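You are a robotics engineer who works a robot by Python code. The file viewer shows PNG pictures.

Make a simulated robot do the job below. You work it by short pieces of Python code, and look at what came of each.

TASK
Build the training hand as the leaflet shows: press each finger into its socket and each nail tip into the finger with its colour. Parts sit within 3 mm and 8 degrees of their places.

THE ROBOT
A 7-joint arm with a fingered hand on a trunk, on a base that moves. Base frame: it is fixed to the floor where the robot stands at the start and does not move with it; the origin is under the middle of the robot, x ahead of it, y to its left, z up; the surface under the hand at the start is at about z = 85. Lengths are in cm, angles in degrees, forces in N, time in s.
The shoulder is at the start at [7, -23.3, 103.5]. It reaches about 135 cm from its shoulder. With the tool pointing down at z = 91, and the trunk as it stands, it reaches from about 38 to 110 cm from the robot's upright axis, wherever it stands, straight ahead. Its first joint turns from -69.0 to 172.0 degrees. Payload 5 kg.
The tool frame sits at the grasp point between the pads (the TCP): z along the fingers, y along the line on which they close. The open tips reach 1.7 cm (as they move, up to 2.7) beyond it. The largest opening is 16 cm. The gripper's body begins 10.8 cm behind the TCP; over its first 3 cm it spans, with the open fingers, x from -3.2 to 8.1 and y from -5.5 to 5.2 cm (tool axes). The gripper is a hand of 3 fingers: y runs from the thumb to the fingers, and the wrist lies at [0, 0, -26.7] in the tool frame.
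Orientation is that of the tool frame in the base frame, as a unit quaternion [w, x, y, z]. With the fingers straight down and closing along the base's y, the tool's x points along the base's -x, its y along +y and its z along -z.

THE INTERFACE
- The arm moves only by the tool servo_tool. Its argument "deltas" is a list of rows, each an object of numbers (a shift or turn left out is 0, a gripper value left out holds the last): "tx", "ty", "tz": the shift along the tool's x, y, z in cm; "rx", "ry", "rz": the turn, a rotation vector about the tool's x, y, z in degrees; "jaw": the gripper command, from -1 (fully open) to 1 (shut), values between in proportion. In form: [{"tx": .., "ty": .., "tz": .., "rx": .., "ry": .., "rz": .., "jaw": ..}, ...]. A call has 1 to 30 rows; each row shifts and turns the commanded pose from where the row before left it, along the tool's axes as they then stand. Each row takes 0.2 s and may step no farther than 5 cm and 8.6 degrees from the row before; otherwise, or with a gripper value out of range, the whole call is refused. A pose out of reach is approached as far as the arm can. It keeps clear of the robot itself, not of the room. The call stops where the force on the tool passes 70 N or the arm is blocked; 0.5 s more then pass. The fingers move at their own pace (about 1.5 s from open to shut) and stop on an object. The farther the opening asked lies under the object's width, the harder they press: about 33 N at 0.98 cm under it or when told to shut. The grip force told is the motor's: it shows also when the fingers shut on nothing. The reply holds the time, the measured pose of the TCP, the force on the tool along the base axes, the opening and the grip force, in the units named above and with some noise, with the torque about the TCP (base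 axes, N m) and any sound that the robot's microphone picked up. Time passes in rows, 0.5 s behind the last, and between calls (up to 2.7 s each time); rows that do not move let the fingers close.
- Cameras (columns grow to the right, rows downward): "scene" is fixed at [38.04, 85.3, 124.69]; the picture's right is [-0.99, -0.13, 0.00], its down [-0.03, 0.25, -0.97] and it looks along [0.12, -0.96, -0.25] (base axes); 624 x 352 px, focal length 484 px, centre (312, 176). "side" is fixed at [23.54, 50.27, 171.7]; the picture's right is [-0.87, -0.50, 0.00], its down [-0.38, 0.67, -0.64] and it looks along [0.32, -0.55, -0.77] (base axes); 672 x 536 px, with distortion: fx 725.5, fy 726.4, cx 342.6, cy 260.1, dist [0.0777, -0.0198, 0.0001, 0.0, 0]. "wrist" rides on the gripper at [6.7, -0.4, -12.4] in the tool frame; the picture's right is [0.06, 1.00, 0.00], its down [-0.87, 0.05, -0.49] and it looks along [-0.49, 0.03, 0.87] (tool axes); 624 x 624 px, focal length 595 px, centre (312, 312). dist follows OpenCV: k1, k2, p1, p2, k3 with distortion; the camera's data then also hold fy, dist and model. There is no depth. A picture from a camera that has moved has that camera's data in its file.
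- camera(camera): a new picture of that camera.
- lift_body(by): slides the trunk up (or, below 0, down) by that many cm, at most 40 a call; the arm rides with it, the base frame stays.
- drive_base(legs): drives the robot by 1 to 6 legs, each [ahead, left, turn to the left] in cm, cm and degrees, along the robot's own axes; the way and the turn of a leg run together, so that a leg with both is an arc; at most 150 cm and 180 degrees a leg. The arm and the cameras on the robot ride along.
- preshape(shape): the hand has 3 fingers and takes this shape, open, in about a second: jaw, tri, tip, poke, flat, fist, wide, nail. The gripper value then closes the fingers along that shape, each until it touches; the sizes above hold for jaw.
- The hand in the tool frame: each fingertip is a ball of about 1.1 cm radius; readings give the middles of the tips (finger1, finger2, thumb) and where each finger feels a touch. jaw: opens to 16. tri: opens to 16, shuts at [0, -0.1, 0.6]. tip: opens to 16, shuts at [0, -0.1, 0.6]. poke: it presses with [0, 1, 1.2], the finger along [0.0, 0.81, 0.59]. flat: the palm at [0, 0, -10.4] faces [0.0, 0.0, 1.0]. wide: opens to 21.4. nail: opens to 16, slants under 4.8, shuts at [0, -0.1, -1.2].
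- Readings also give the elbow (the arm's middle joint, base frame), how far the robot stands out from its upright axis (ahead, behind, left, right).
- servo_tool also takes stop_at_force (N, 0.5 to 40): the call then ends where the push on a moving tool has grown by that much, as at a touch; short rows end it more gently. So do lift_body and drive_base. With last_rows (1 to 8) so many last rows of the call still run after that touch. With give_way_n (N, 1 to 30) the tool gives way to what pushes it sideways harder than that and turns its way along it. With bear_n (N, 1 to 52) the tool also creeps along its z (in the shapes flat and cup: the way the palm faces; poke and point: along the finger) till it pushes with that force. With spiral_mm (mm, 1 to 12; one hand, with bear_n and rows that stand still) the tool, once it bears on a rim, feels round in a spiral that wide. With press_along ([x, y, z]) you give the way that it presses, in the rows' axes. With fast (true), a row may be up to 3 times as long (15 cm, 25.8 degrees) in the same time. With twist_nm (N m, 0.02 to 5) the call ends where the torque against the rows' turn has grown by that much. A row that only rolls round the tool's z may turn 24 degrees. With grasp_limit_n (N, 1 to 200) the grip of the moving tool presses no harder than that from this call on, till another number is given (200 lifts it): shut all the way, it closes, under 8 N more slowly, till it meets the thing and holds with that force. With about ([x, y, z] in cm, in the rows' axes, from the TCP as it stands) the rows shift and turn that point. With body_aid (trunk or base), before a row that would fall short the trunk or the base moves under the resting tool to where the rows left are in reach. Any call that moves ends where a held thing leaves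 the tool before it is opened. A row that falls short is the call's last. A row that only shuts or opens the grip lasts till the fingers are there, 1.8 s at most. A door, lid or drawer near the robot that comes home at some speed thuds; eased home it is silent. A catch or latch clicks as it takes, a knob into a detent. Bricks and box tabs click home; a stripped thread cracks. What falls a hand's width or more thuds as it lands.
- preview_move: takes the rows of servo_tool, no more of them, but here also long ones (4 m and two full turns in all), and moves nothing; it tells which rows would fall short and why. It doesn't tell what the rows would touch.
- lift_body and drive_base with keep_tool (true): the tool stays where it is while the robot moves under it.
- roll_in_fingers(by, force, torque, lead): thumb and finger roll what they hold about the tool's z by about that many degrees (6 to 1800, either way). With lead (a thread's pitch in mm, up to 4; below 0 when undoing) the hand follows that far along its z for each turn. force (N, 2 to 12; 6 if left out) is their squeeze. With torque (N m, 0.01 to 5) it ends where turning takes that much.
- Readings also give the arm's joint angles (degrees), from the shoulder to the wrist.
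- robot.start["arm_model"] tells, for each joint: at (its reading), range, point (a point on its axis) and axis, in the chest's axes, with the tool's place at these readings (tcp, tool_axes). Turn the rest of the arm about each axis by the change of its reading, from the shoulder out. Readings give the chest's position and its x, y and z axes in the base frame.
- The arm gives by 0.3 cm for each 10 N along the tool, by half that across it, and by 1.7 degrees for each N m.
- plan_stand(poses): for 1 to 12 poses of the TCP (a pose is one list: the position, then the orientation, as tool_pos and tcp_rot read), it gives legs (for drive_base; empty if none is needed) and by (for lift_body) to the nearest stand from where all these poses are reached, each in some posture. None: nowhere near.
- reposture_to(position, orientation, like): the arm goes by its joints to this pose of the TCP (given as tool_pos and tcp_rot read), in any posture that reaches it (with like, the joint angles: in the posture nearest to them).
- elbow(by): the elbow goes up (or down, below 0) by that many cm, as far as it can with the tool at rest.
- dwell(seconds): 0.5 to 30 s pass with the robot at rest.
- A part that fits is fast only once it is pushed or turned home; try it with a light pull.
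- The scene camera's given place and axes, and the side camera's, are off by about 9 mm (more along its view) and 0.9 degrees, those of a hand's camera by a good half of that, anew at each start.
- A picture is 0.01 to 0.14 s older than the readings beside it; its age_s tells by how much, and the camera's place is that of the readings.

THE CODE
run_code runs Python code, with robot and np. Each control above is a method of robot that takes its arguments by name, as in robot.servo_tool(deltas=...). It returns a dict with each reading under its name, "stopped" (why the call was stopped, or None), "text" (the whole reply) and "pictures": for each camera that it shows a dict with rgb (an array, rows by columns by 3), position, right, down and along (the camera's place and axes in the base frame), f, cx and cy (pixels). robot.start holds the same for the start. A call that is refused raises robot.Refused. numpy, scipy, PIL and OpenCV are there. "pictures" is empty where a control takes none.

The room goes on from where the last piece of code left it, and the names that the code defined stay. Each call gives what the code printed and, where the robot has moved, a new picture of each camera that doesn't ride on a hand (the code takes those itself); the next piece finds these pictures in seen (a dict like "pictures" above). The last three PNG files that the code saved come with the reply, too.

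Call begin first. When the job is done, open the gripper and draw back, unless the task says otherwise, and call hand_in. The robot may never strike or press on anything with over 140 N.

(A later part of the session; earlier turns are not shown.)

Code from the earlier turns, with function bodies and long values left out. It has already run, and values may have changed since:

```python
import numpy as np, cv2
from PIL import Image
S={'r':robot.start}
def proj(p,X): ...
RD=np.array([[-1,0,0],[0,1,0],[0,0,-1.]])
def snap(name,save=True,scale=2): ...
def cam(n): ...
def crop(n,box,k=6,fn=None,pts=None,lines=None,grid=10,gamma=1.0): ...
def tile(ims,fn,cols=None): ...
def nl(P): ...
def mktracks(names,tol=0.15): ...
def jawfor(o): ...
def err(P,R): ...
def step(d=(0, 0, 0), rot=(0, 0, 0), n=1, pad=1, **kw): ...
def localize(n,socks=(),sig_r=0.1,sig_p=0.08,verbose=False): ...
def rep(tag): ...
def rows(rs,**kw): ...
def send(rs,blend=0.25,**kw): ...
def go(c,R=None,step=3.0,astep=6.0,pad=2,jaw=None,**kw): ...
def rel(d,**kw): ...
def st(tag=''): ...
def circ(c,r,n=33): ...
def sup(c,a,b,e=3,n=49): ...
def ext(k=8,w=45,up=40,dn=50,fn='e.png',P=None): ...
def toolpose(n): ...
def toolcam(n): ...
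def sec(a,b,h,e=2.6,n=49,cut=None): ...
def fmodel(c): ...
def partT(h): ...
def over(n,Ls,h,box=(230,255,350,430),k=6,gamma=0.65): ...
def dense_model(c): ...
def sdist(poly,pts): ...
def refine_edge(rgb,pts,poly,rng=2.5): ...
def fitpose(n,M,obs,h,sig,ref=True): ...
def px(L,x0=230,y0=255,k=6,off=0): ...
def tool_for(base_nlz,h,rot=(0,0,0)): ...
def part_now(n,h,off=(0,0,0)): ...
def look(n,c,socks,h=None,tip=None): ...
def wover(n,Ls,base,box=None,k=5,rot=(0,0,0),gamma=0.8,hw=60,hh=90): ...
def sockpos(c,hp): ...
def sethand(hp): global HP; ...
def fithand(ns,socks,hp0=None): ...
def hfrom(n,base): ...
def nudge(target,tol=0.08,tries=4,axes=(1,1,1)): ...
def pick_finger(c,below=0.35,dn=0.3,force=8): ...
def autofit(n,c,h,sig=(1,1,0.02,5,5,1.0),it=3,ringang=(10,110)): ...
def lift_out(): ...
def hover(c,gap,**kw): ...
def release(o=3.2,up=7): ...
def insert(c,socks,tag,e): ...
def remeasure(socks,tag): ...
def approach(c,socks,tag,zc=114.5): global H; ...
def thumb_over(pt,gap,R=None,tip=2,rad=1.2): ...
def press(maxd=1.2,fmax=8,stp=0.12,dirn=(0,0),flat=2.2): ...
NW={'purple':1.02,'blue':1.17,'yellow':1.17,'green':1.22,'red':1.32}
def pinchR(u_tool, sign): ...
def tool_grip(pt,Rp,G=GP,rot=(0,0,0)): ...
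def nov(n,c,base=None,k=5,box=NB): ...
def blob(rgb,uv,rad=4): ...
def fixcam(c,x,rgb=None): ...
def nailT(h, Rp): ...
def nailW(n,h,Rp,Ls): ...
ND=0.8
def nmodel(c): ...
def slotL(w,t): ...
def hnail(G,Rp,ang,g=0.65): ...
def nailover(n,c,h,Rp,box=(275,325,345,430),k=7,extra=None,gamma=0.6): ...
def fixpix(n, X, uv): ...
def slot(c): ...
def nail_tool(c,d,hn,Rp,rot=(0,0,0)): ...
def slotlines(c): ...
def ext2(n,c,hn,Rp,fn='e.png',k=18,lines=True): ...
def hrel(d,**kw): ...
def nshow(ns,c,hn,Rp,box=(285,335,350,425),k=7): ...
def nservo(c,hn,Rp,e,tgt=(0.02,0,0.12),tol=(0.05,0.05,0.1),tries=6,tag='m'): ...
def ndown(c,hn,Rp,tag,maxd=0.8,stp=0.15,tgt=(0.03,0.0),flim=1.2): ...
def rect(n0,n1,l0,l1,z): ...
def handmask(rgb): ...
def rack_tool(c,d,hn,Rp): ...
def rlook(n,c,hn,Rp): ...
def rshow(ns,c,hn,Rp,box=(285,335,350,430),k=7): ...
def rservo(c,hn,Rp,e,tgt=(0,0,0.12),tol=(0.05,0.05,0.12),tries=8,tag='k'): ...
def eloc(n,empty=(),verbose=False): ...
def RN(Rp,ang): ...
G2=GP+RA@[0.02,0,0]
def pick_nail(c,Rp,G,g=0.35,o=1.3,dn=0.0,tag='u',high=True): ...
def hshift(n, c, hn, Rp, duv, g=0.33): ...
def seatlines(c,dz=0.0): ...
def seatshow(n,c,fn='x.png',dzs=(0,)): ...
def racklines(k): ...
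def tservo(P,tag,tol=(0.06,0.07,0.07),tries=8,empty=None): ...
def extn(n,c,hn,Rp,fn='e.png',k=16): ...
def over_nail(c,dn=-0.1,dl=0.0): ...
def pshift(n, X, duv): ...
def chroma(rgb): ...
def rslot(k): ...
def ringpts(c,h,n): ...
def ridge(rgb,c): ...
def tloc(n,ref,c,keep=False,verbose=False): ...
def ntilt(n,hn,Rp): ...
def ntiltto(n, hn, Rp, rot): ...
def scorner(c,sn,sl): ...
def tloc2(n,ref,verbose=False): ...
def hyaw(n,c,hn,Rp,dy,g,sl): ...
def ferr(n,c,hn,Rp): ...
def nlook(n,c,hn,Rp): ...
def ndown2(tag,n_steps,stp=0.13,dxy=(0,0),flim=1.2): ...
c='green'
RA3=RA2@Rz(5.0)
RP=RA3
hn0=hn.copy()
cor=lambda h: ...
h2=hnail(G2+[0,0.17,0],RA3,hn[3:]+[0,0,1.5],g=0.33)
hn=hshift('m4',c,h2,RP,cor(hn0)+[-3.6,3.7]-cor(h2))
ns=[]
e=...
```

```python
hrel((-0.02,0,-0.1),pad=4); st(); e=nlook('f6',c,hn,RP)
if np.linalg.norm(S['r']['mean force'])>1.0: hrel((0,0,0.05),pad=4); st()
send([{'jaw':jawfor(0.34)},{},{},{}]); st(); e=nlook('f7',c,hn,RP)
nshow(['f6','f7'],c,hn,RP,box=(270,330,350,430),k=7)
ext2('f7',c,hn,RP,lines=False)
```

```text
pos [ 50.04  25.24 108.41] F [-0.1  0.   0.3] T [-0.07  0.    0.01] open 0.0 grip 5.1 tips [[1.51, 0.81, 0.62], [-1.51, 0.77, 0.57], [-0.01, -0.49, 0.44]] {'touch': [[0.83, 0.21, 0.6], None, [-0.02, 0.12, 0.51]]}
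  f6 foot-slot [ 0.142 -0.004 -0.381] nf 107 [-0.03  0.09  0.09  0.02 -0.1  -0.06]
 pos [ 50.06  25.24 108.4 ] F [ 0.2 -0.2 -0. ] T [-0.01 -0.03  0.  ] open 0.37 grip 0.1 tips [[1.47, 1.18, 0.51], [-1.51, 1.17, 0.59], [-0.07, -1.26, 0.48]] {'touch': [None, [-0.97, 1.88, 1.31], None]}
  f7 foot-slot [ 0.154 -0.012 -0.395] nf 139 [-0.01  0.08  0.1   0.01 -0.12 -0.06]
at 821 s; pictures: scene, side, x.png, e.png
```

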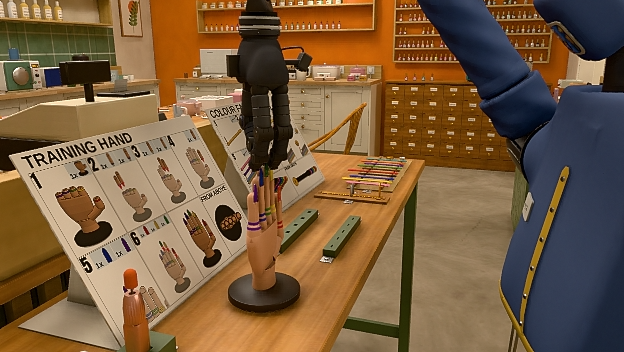

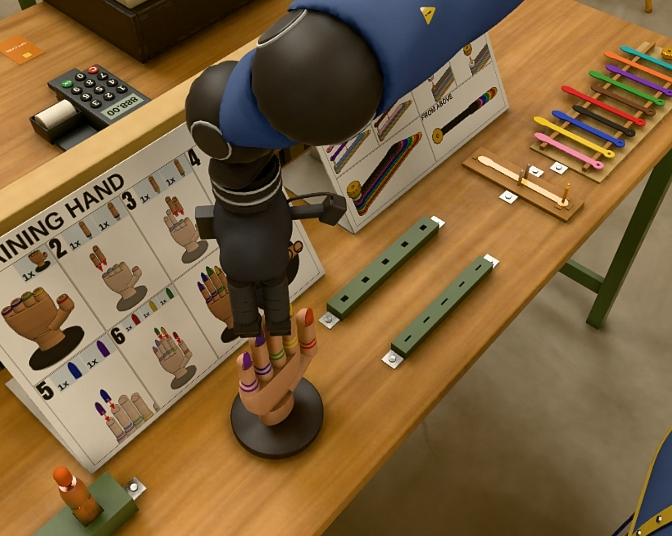

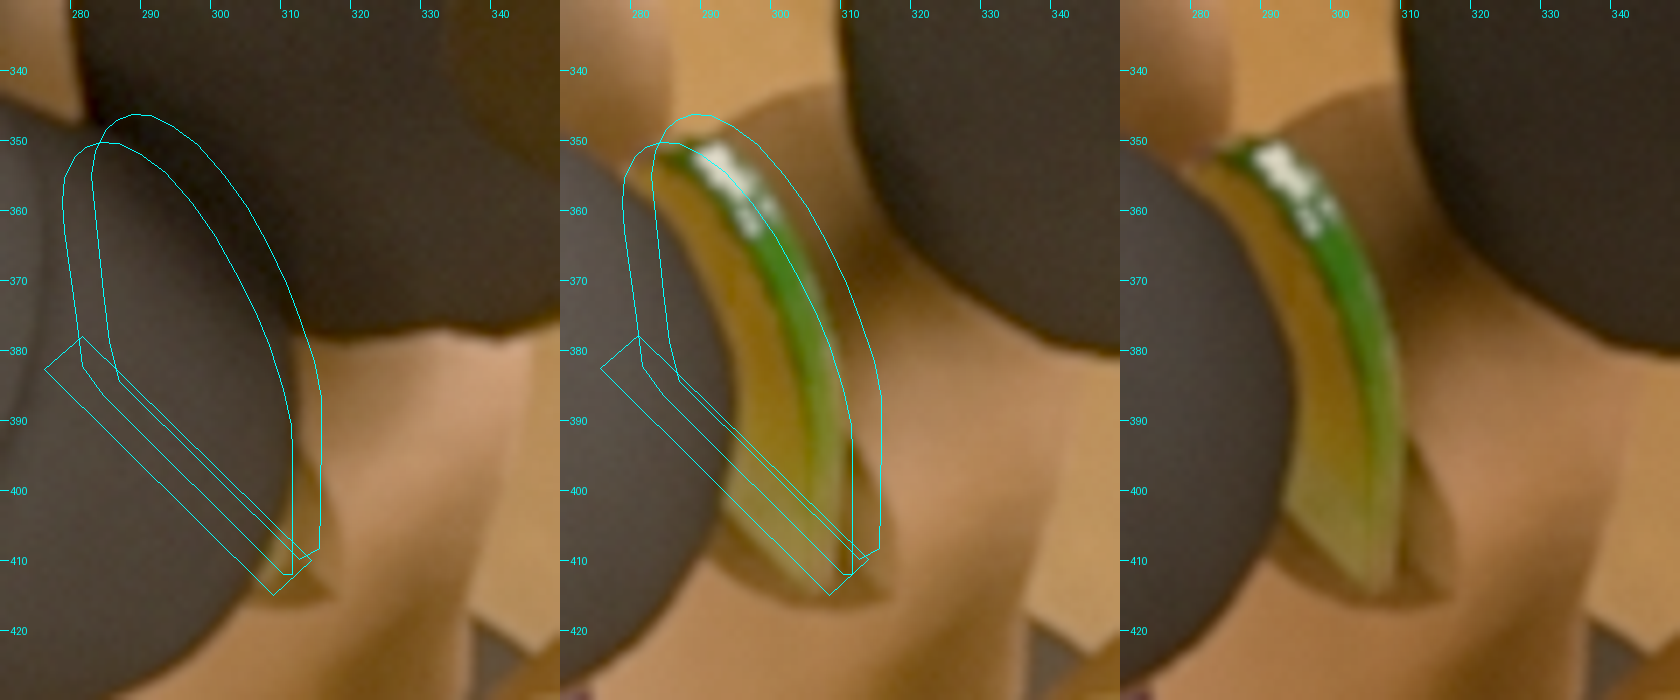

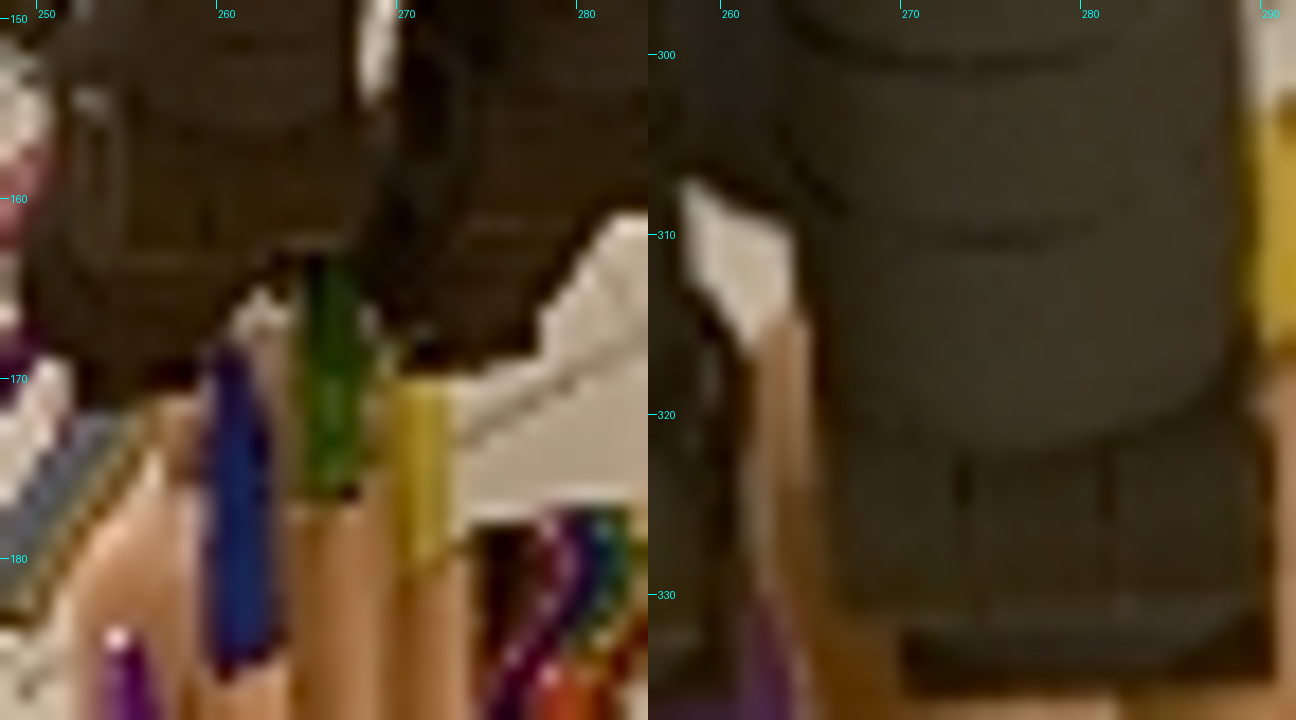

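```python
rel((0.03,0,2.2),step=0.4,stop_at_force=3); rel((0,0,3.0),step=1.0,pad=2); st()
snap('w0',False); print(localize('w0')); seatshow('w0',c,'s.png')
over_nail(c,-0.12); seatshow('w1',c)
```

```text
pos [ 50.07  25.39 113.77] F [-0.5  0.1  0.2] T [-0.01  0.04  0.02] open 0.38 grip 0.1 tips [[1.47, 1.18, 0.51], [-1.47, 1.17, 0.7], [-0.09, -1.3, 0.42]] {}
(array([ 54.22867195,  14.46142947, 113.85056747]), 111)
err [0.04 0.09 0.03] 33
err [-0.06  0.04  0.03] 35
 pos [ 45.68  24.81 110.19] F [0.2 0.3 0.3] T [ 0.05  0.   -0.01] open 5.0 grip 0.0 tips [[1.5, 3.53, 0.55], [-1.53, 3.55, 0.63], [-0.04, -3.69, 0.51]] {}
at 831 s; pictures: scene, side, s.png, x.png
```

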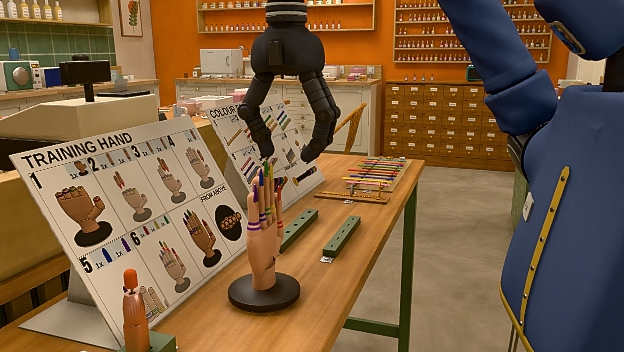

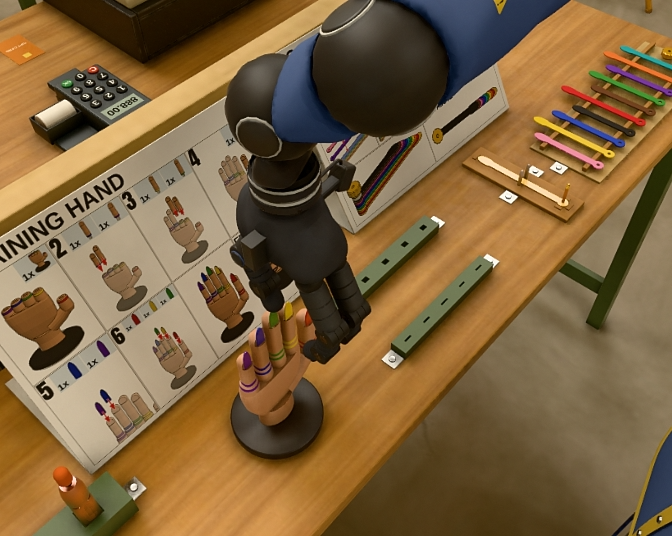

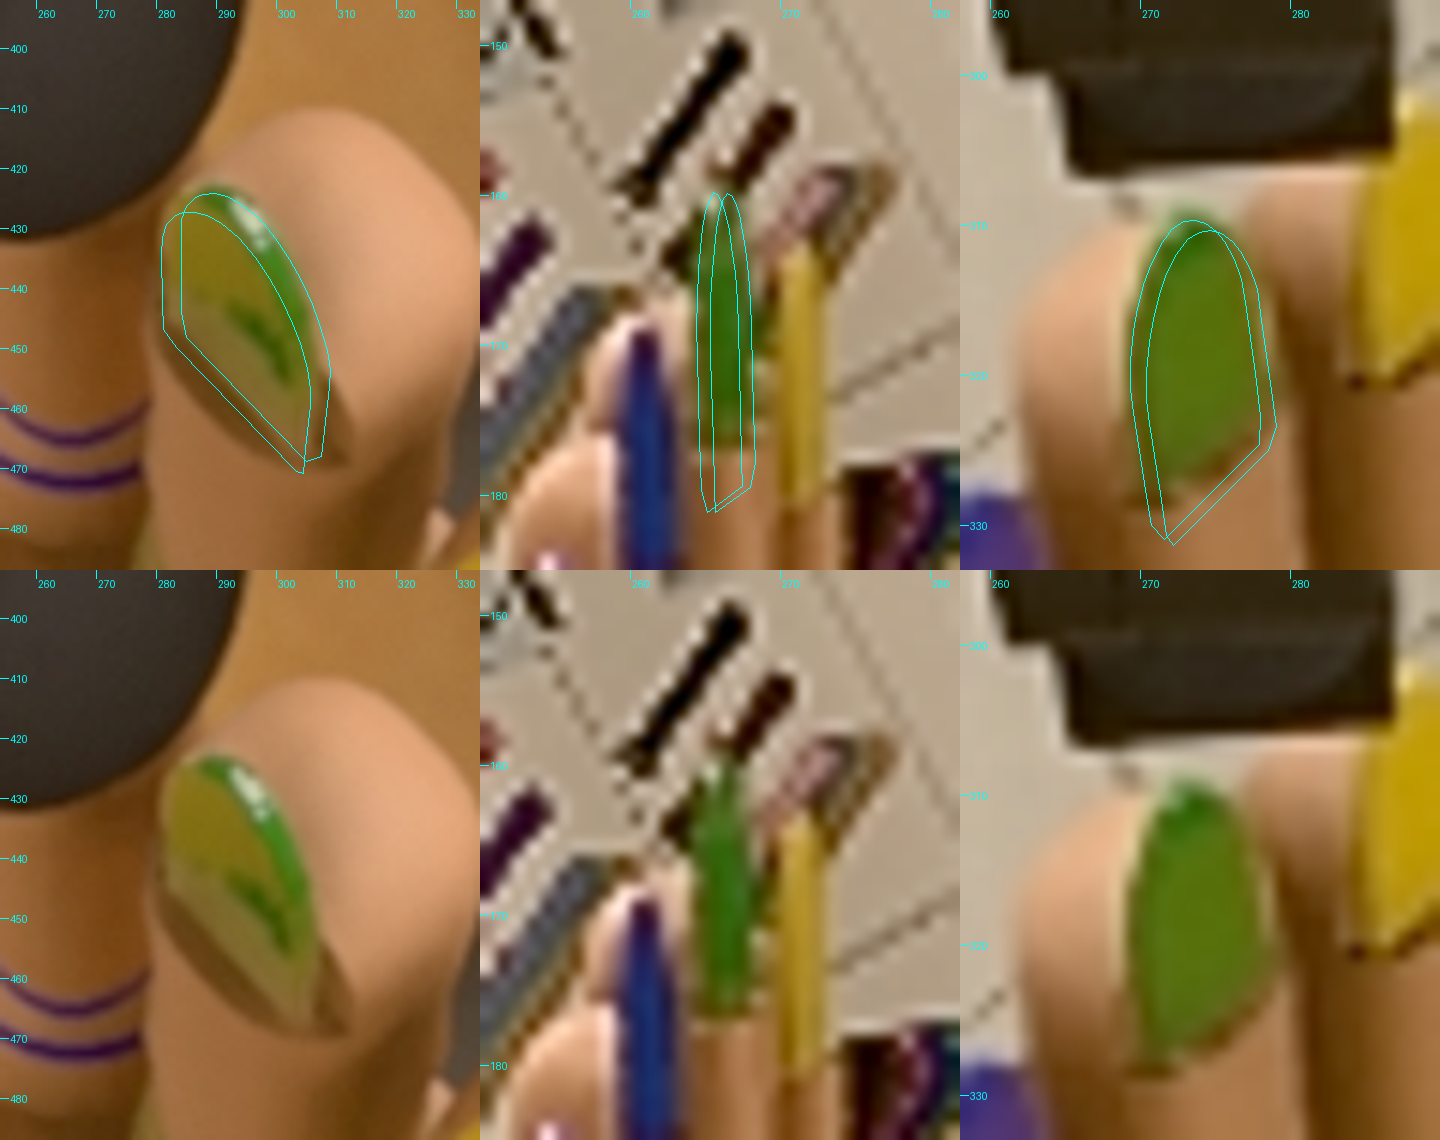

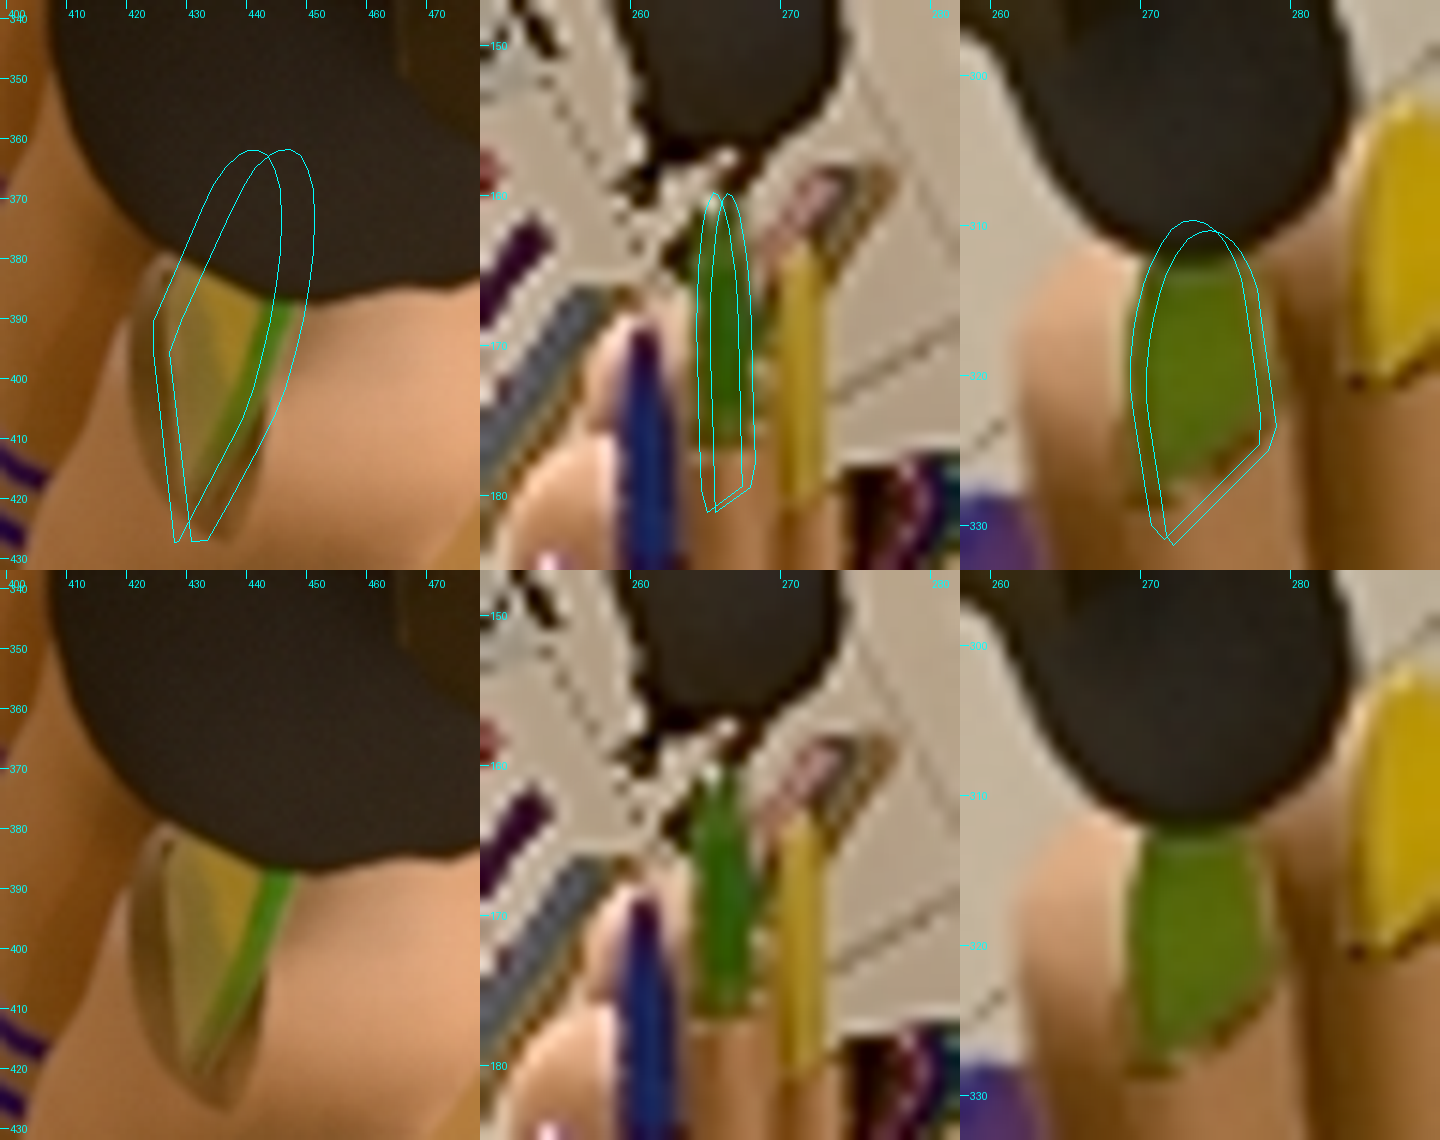

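```python
hrel((0.04,0,-0.2),pad=3); st()
ok=press(maxd=1.0,fmax=8); print(ok)
if ok:
    rel((0,0,1.5),step=0.5,pad=2); rel((0,0,3.5),step=1.5,pad=2); st()
snap('w2',False); print(localize('w2')); seatshow('w2',c)
```

```text
pos [ 45.59  25.   110.01] F [ 0.3 -0.1 -0.1] T [ 0.05 -0.04  0.02] open 5.0 grip 0.0 tips [[1.5, 3.53, 0.55], [-1.53, 3.55, 0.63], [-0.04, -3.69, 0.51]] {}
 pos [ 45.68  24.93 109.89] F [-0.2  0.1 -0.2] T [-0.01  0.02  0.01] open 5.0 grip 0.0 tips [[1.5, 3.53, 0.55], [-1.53, 3.55, 0.63], [-0.04, -3.69, 0.51]] {}
 pos [ 45.68  24.8  109.72] F [ 0.2 -0.1  0.4] T [-0.01 -0.04  0.  ] open 5.0 grip 0.1 tips [[1.5, 3.53, 0.55], [-1.53, 3.55, 0.63], [-0.04, -3.69, 0.51]] {'touch': [None, None, [-0.15, -3.66, 1.59]]}
SOUND snap
 pos [ 45.68  24.78 109.71] F [-0.1 -0.1  2.6] T [ 0.04 -0.05 -0.02] open 4.96 grip 0.0 tips [[1.5, 3.53, 0.55], [-1.53, 3.55, 0.63], [-0.04, -3.69, 0.51]] {'touch': [None, None, [-0.14, -3.72, 1.55]], 'heard': 'snap'}
True
 pos [ 45.78  24.85 114.69] F [ 0.4 -0.3  0.3] T [-0.    0.02 -0.04] open 4.98 grip 0.0 tips [[1.5, 3.53, 0.55], [-1.53, 3.55, 0.63], [-0.04, -3.69, 0.51]] {}
(array([ 49.98896461,  14.73046568, 114.66794156]), 51)
at 838 s; pictures: scene, side, x.png
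```

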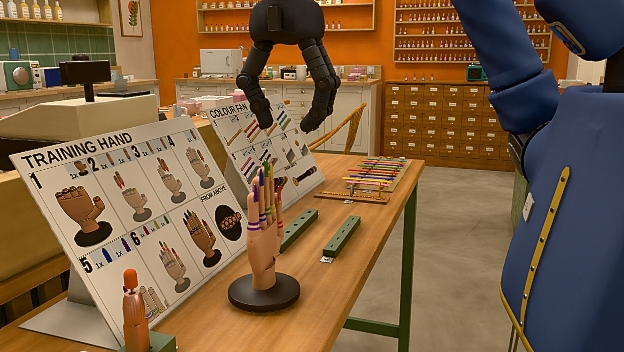

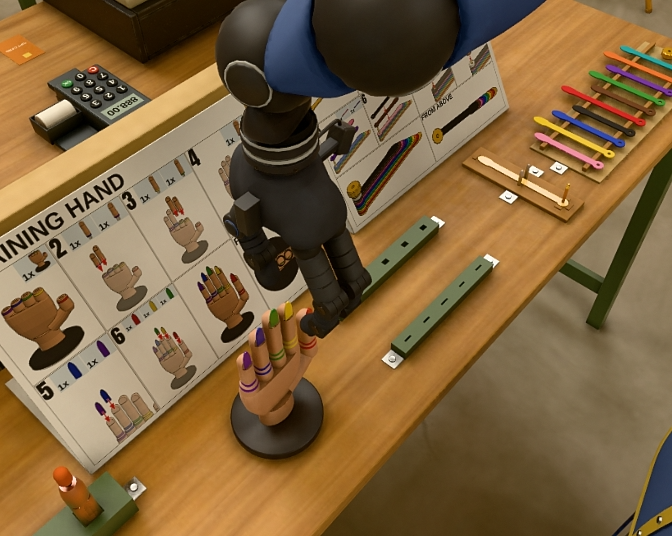

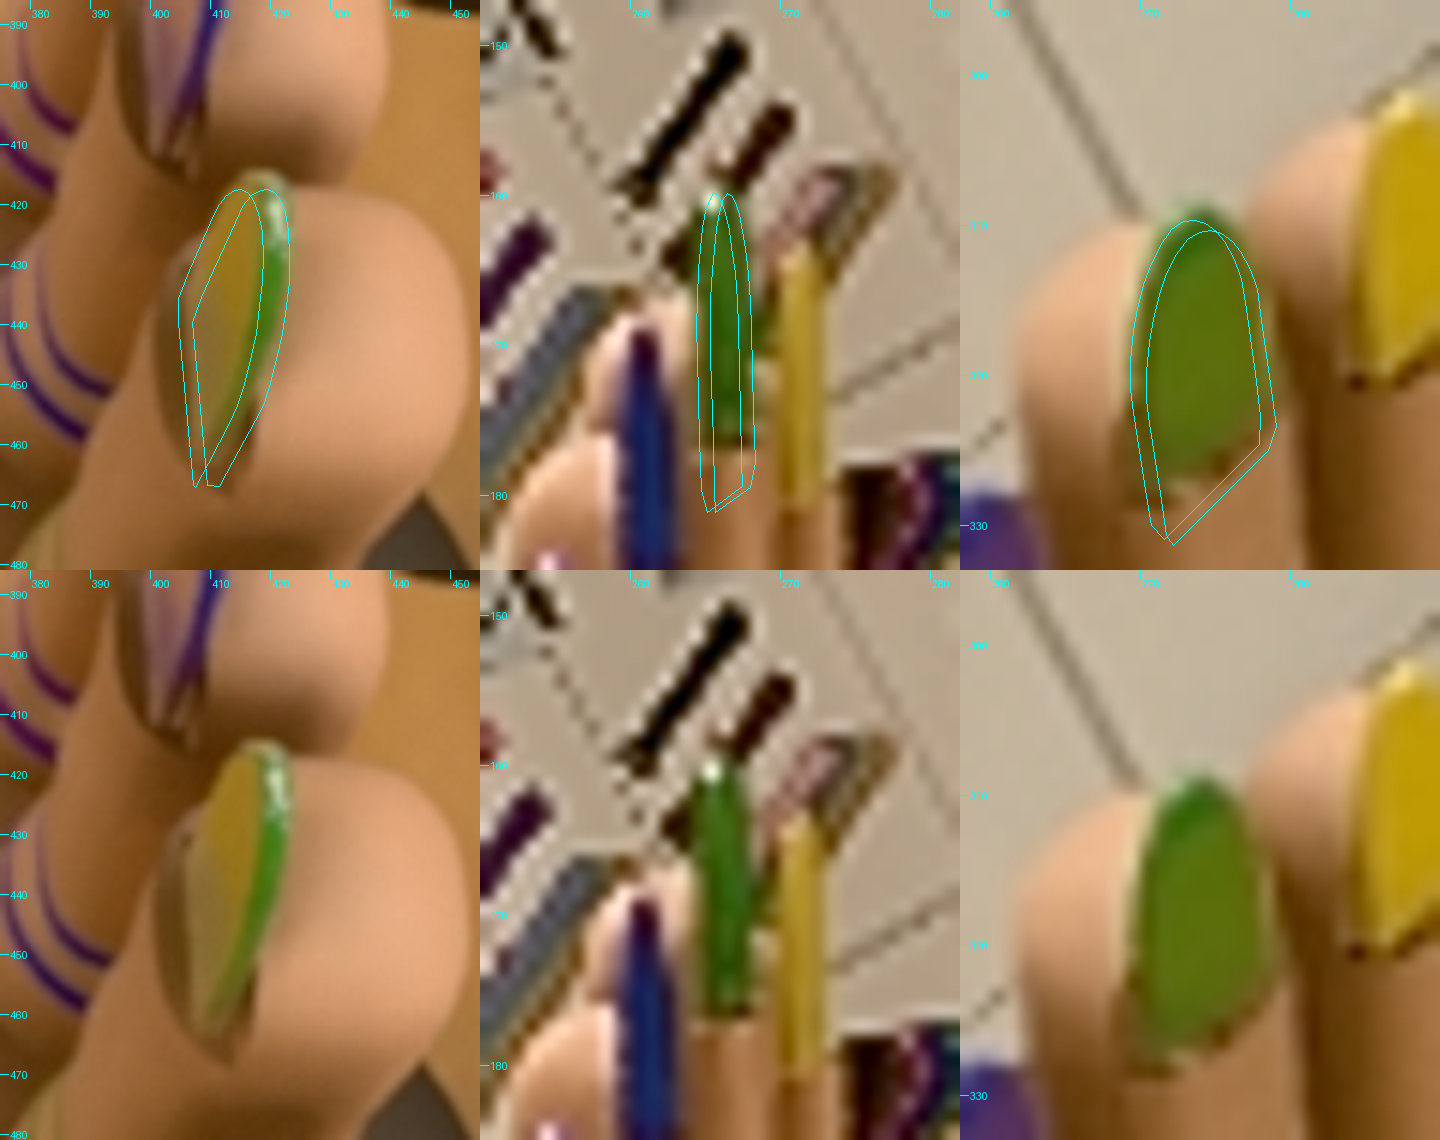

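```python
rel((0,0,6),step=2); send([{'jaw':-1.0},{},{},{}]); st()
snap('z0',False); print(localize('z0'))
allL=sum([seatlines(k) for k in NW],[])
go([42,24,122],RD,step=2.5); st(); print(np.round(nl(RD.T),2) if False else '', S['r']['joint angles'])
snap('z1',False); print(localize('z1'))
ims=[]
for n in ['z0','z1']:
    q=proj(cam(n),np.vstack(allL)); u,v=q.mean(0); b=(u-130,v-110,u+130,v+130)
    ims+=[crop(n,b,3,lines=allL,grid=0,gamma=0.85),crop(n,b,3,grid=0,gamma=0.85)]
tile(ims,'z.png',2)
```

```text
pos [ 45.59  25.02 120.58] F [-0.3 -0.1 -0. ] T [-0.02 -0.01  0.02] open 15.93 grip 0.0 tips [[1.45, 9.07, 0.6], [-1.49, 9.04, 0.6], [-0.02, -9.13, 0.51]] {}
(array([ 49.80701739,  14.97110101, 120.49980493]), 95)
 pos [ 41.85  24.08 122.02] F [ 0.1  0.1 -0.2] T [0.   0.03 0.01] open 15.93 grip 0.1 tips [[1.45, 9.07, 0.6], [-1.49, 9.04, 0.6], [-0.02, -9.13, 0.51]] {}
 [157.6, 4.9, -110.6, 94.9, -70.6, 65.8, 88.9]
(array([ 46.05093898,  14.76442047, 121.87019616]), 235)
at 845 s; pictures: scene, side, z.png
```

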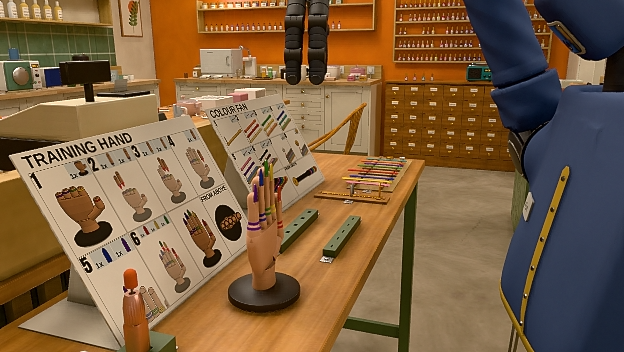

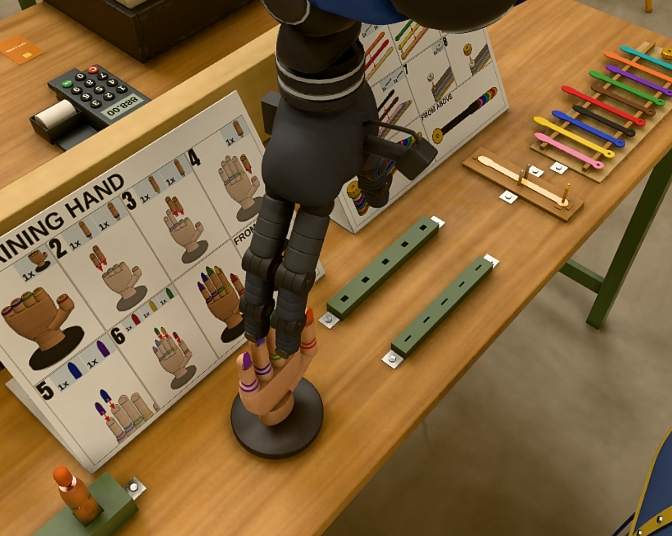

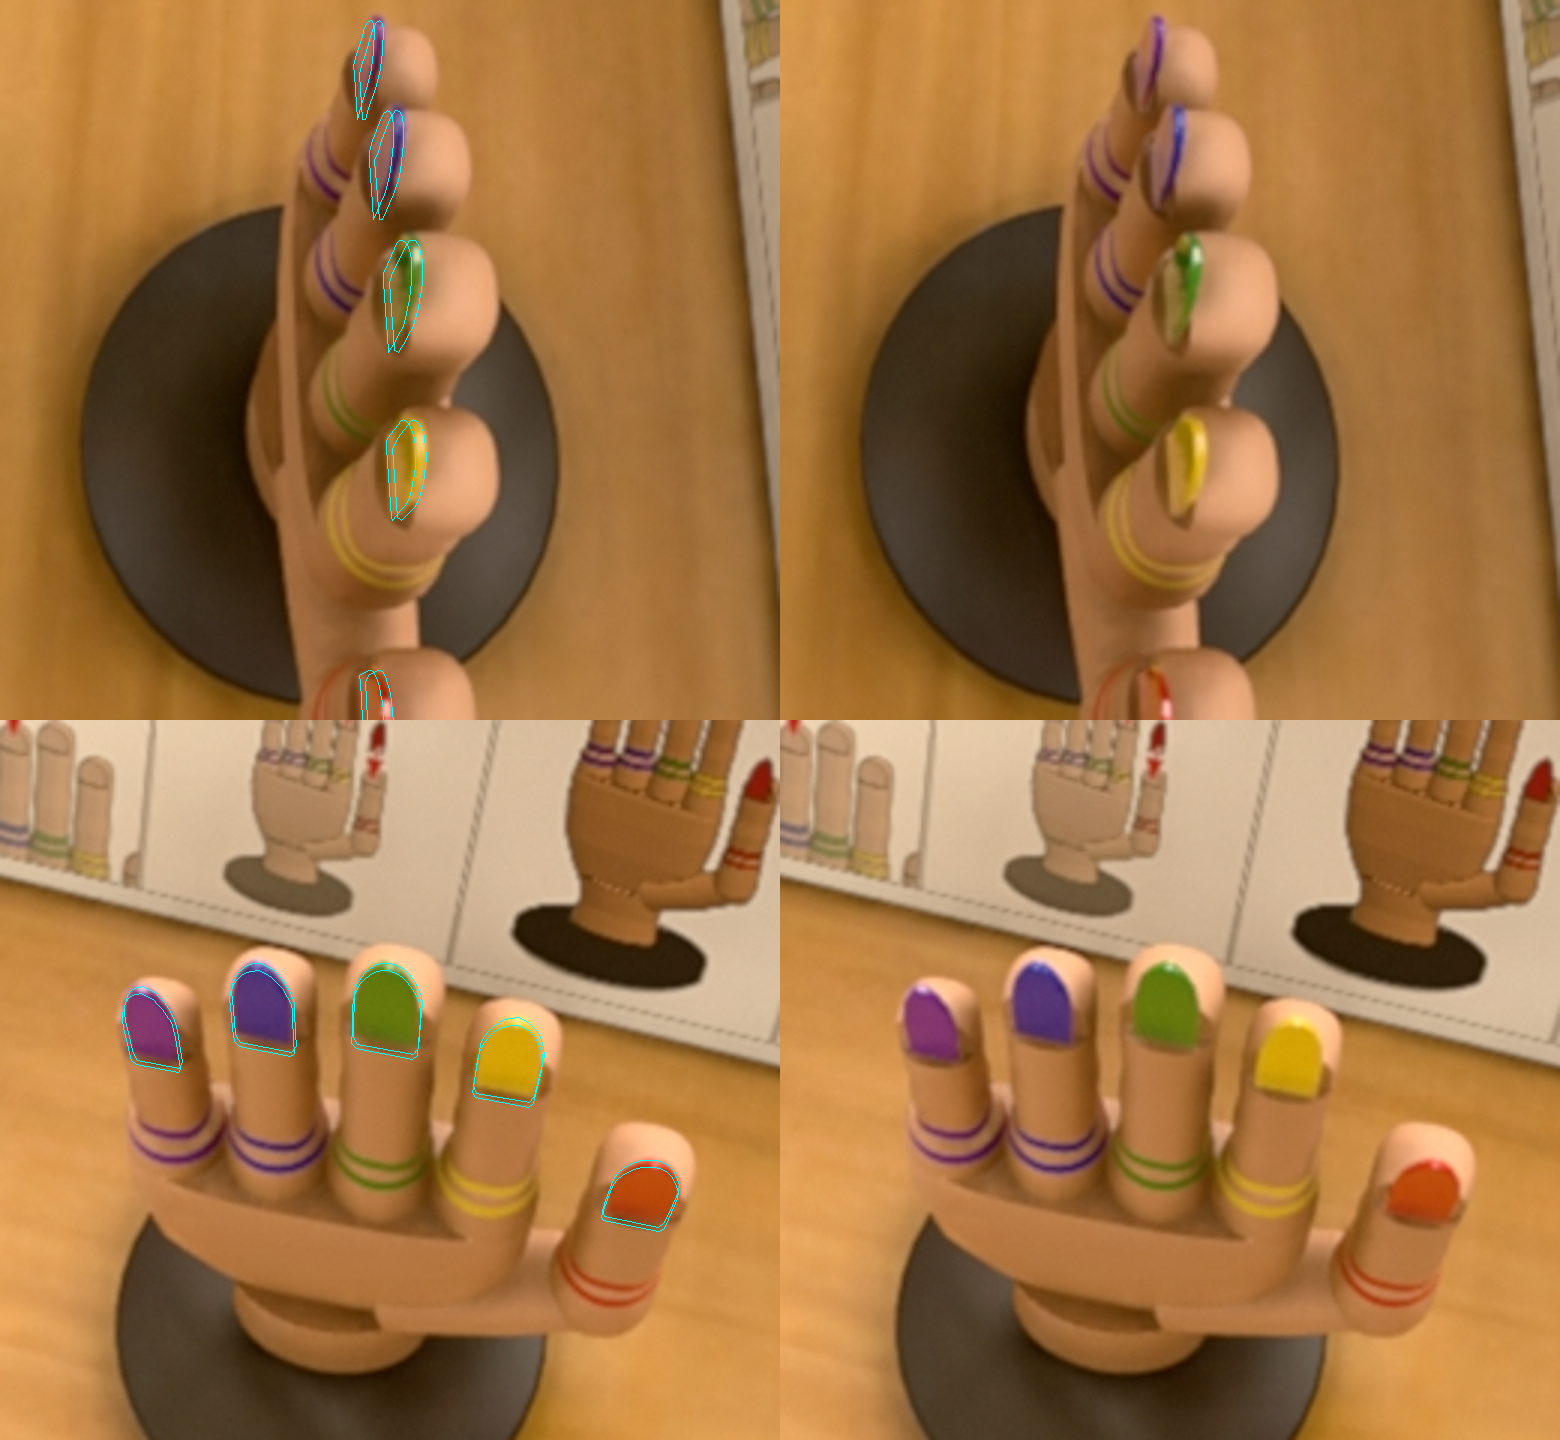

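```python
go([36,-5,122],RD,step=3); r=robot.dwell(seconds=3); print(r['text'][:300])
ims=[]
for cn in ['side','scene']:
    a=robot.start['pictures'][cn]['rgb']; b=robot.camera(camera=cn)['pictures'][cn]['rgb']
    ims+=[Image.fromarray(a),Image.fromarray(b)]
tile(ims,'cmp.png',2)
```

```text
t: 850.6
tool_pos: [34.13, -12.45, 122.05]
tcp_rot: [0.0, 0.0, 1.0, -0.001]
ft_force: [-0.4, -0.7, 0.3]
mean force: [-0.05, 0.15, 0.13]
wrist_torque: [-0.03, 0.0, -0.01]
opening: 15.93
finger_force: 0.2
shape: tip
fingertips: [[1.45, 9.07, 0.6], [-1.49, 9.04, 0.6], [-0.02, -9.13, 0.51]]
joint angles
at 851 s; pictures: scene, side, cmp.png
```

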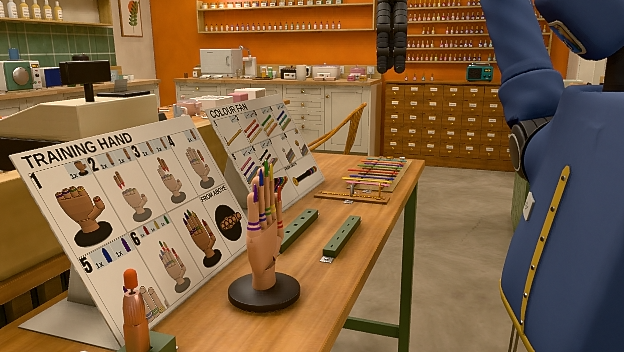

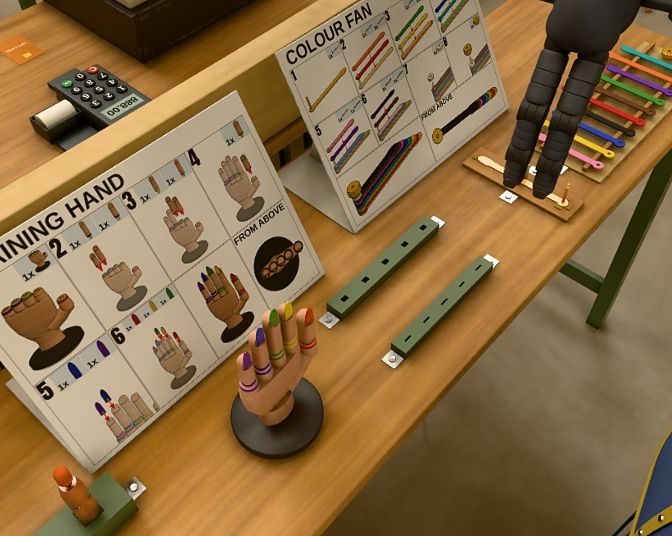

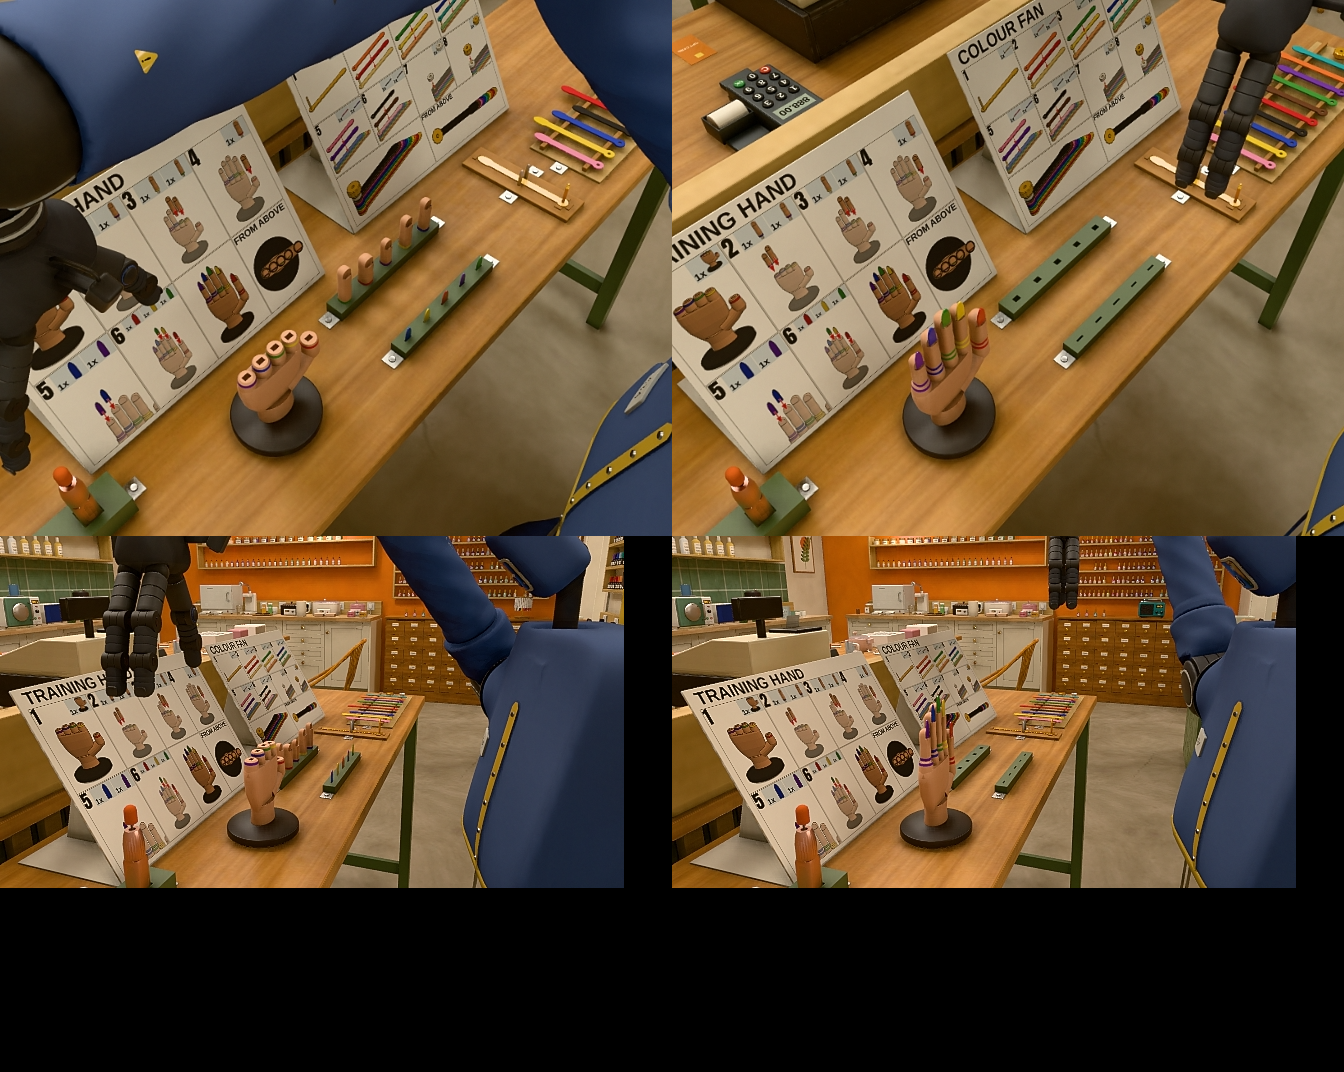

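Request:
hand_in()

```text
Handed in.
```

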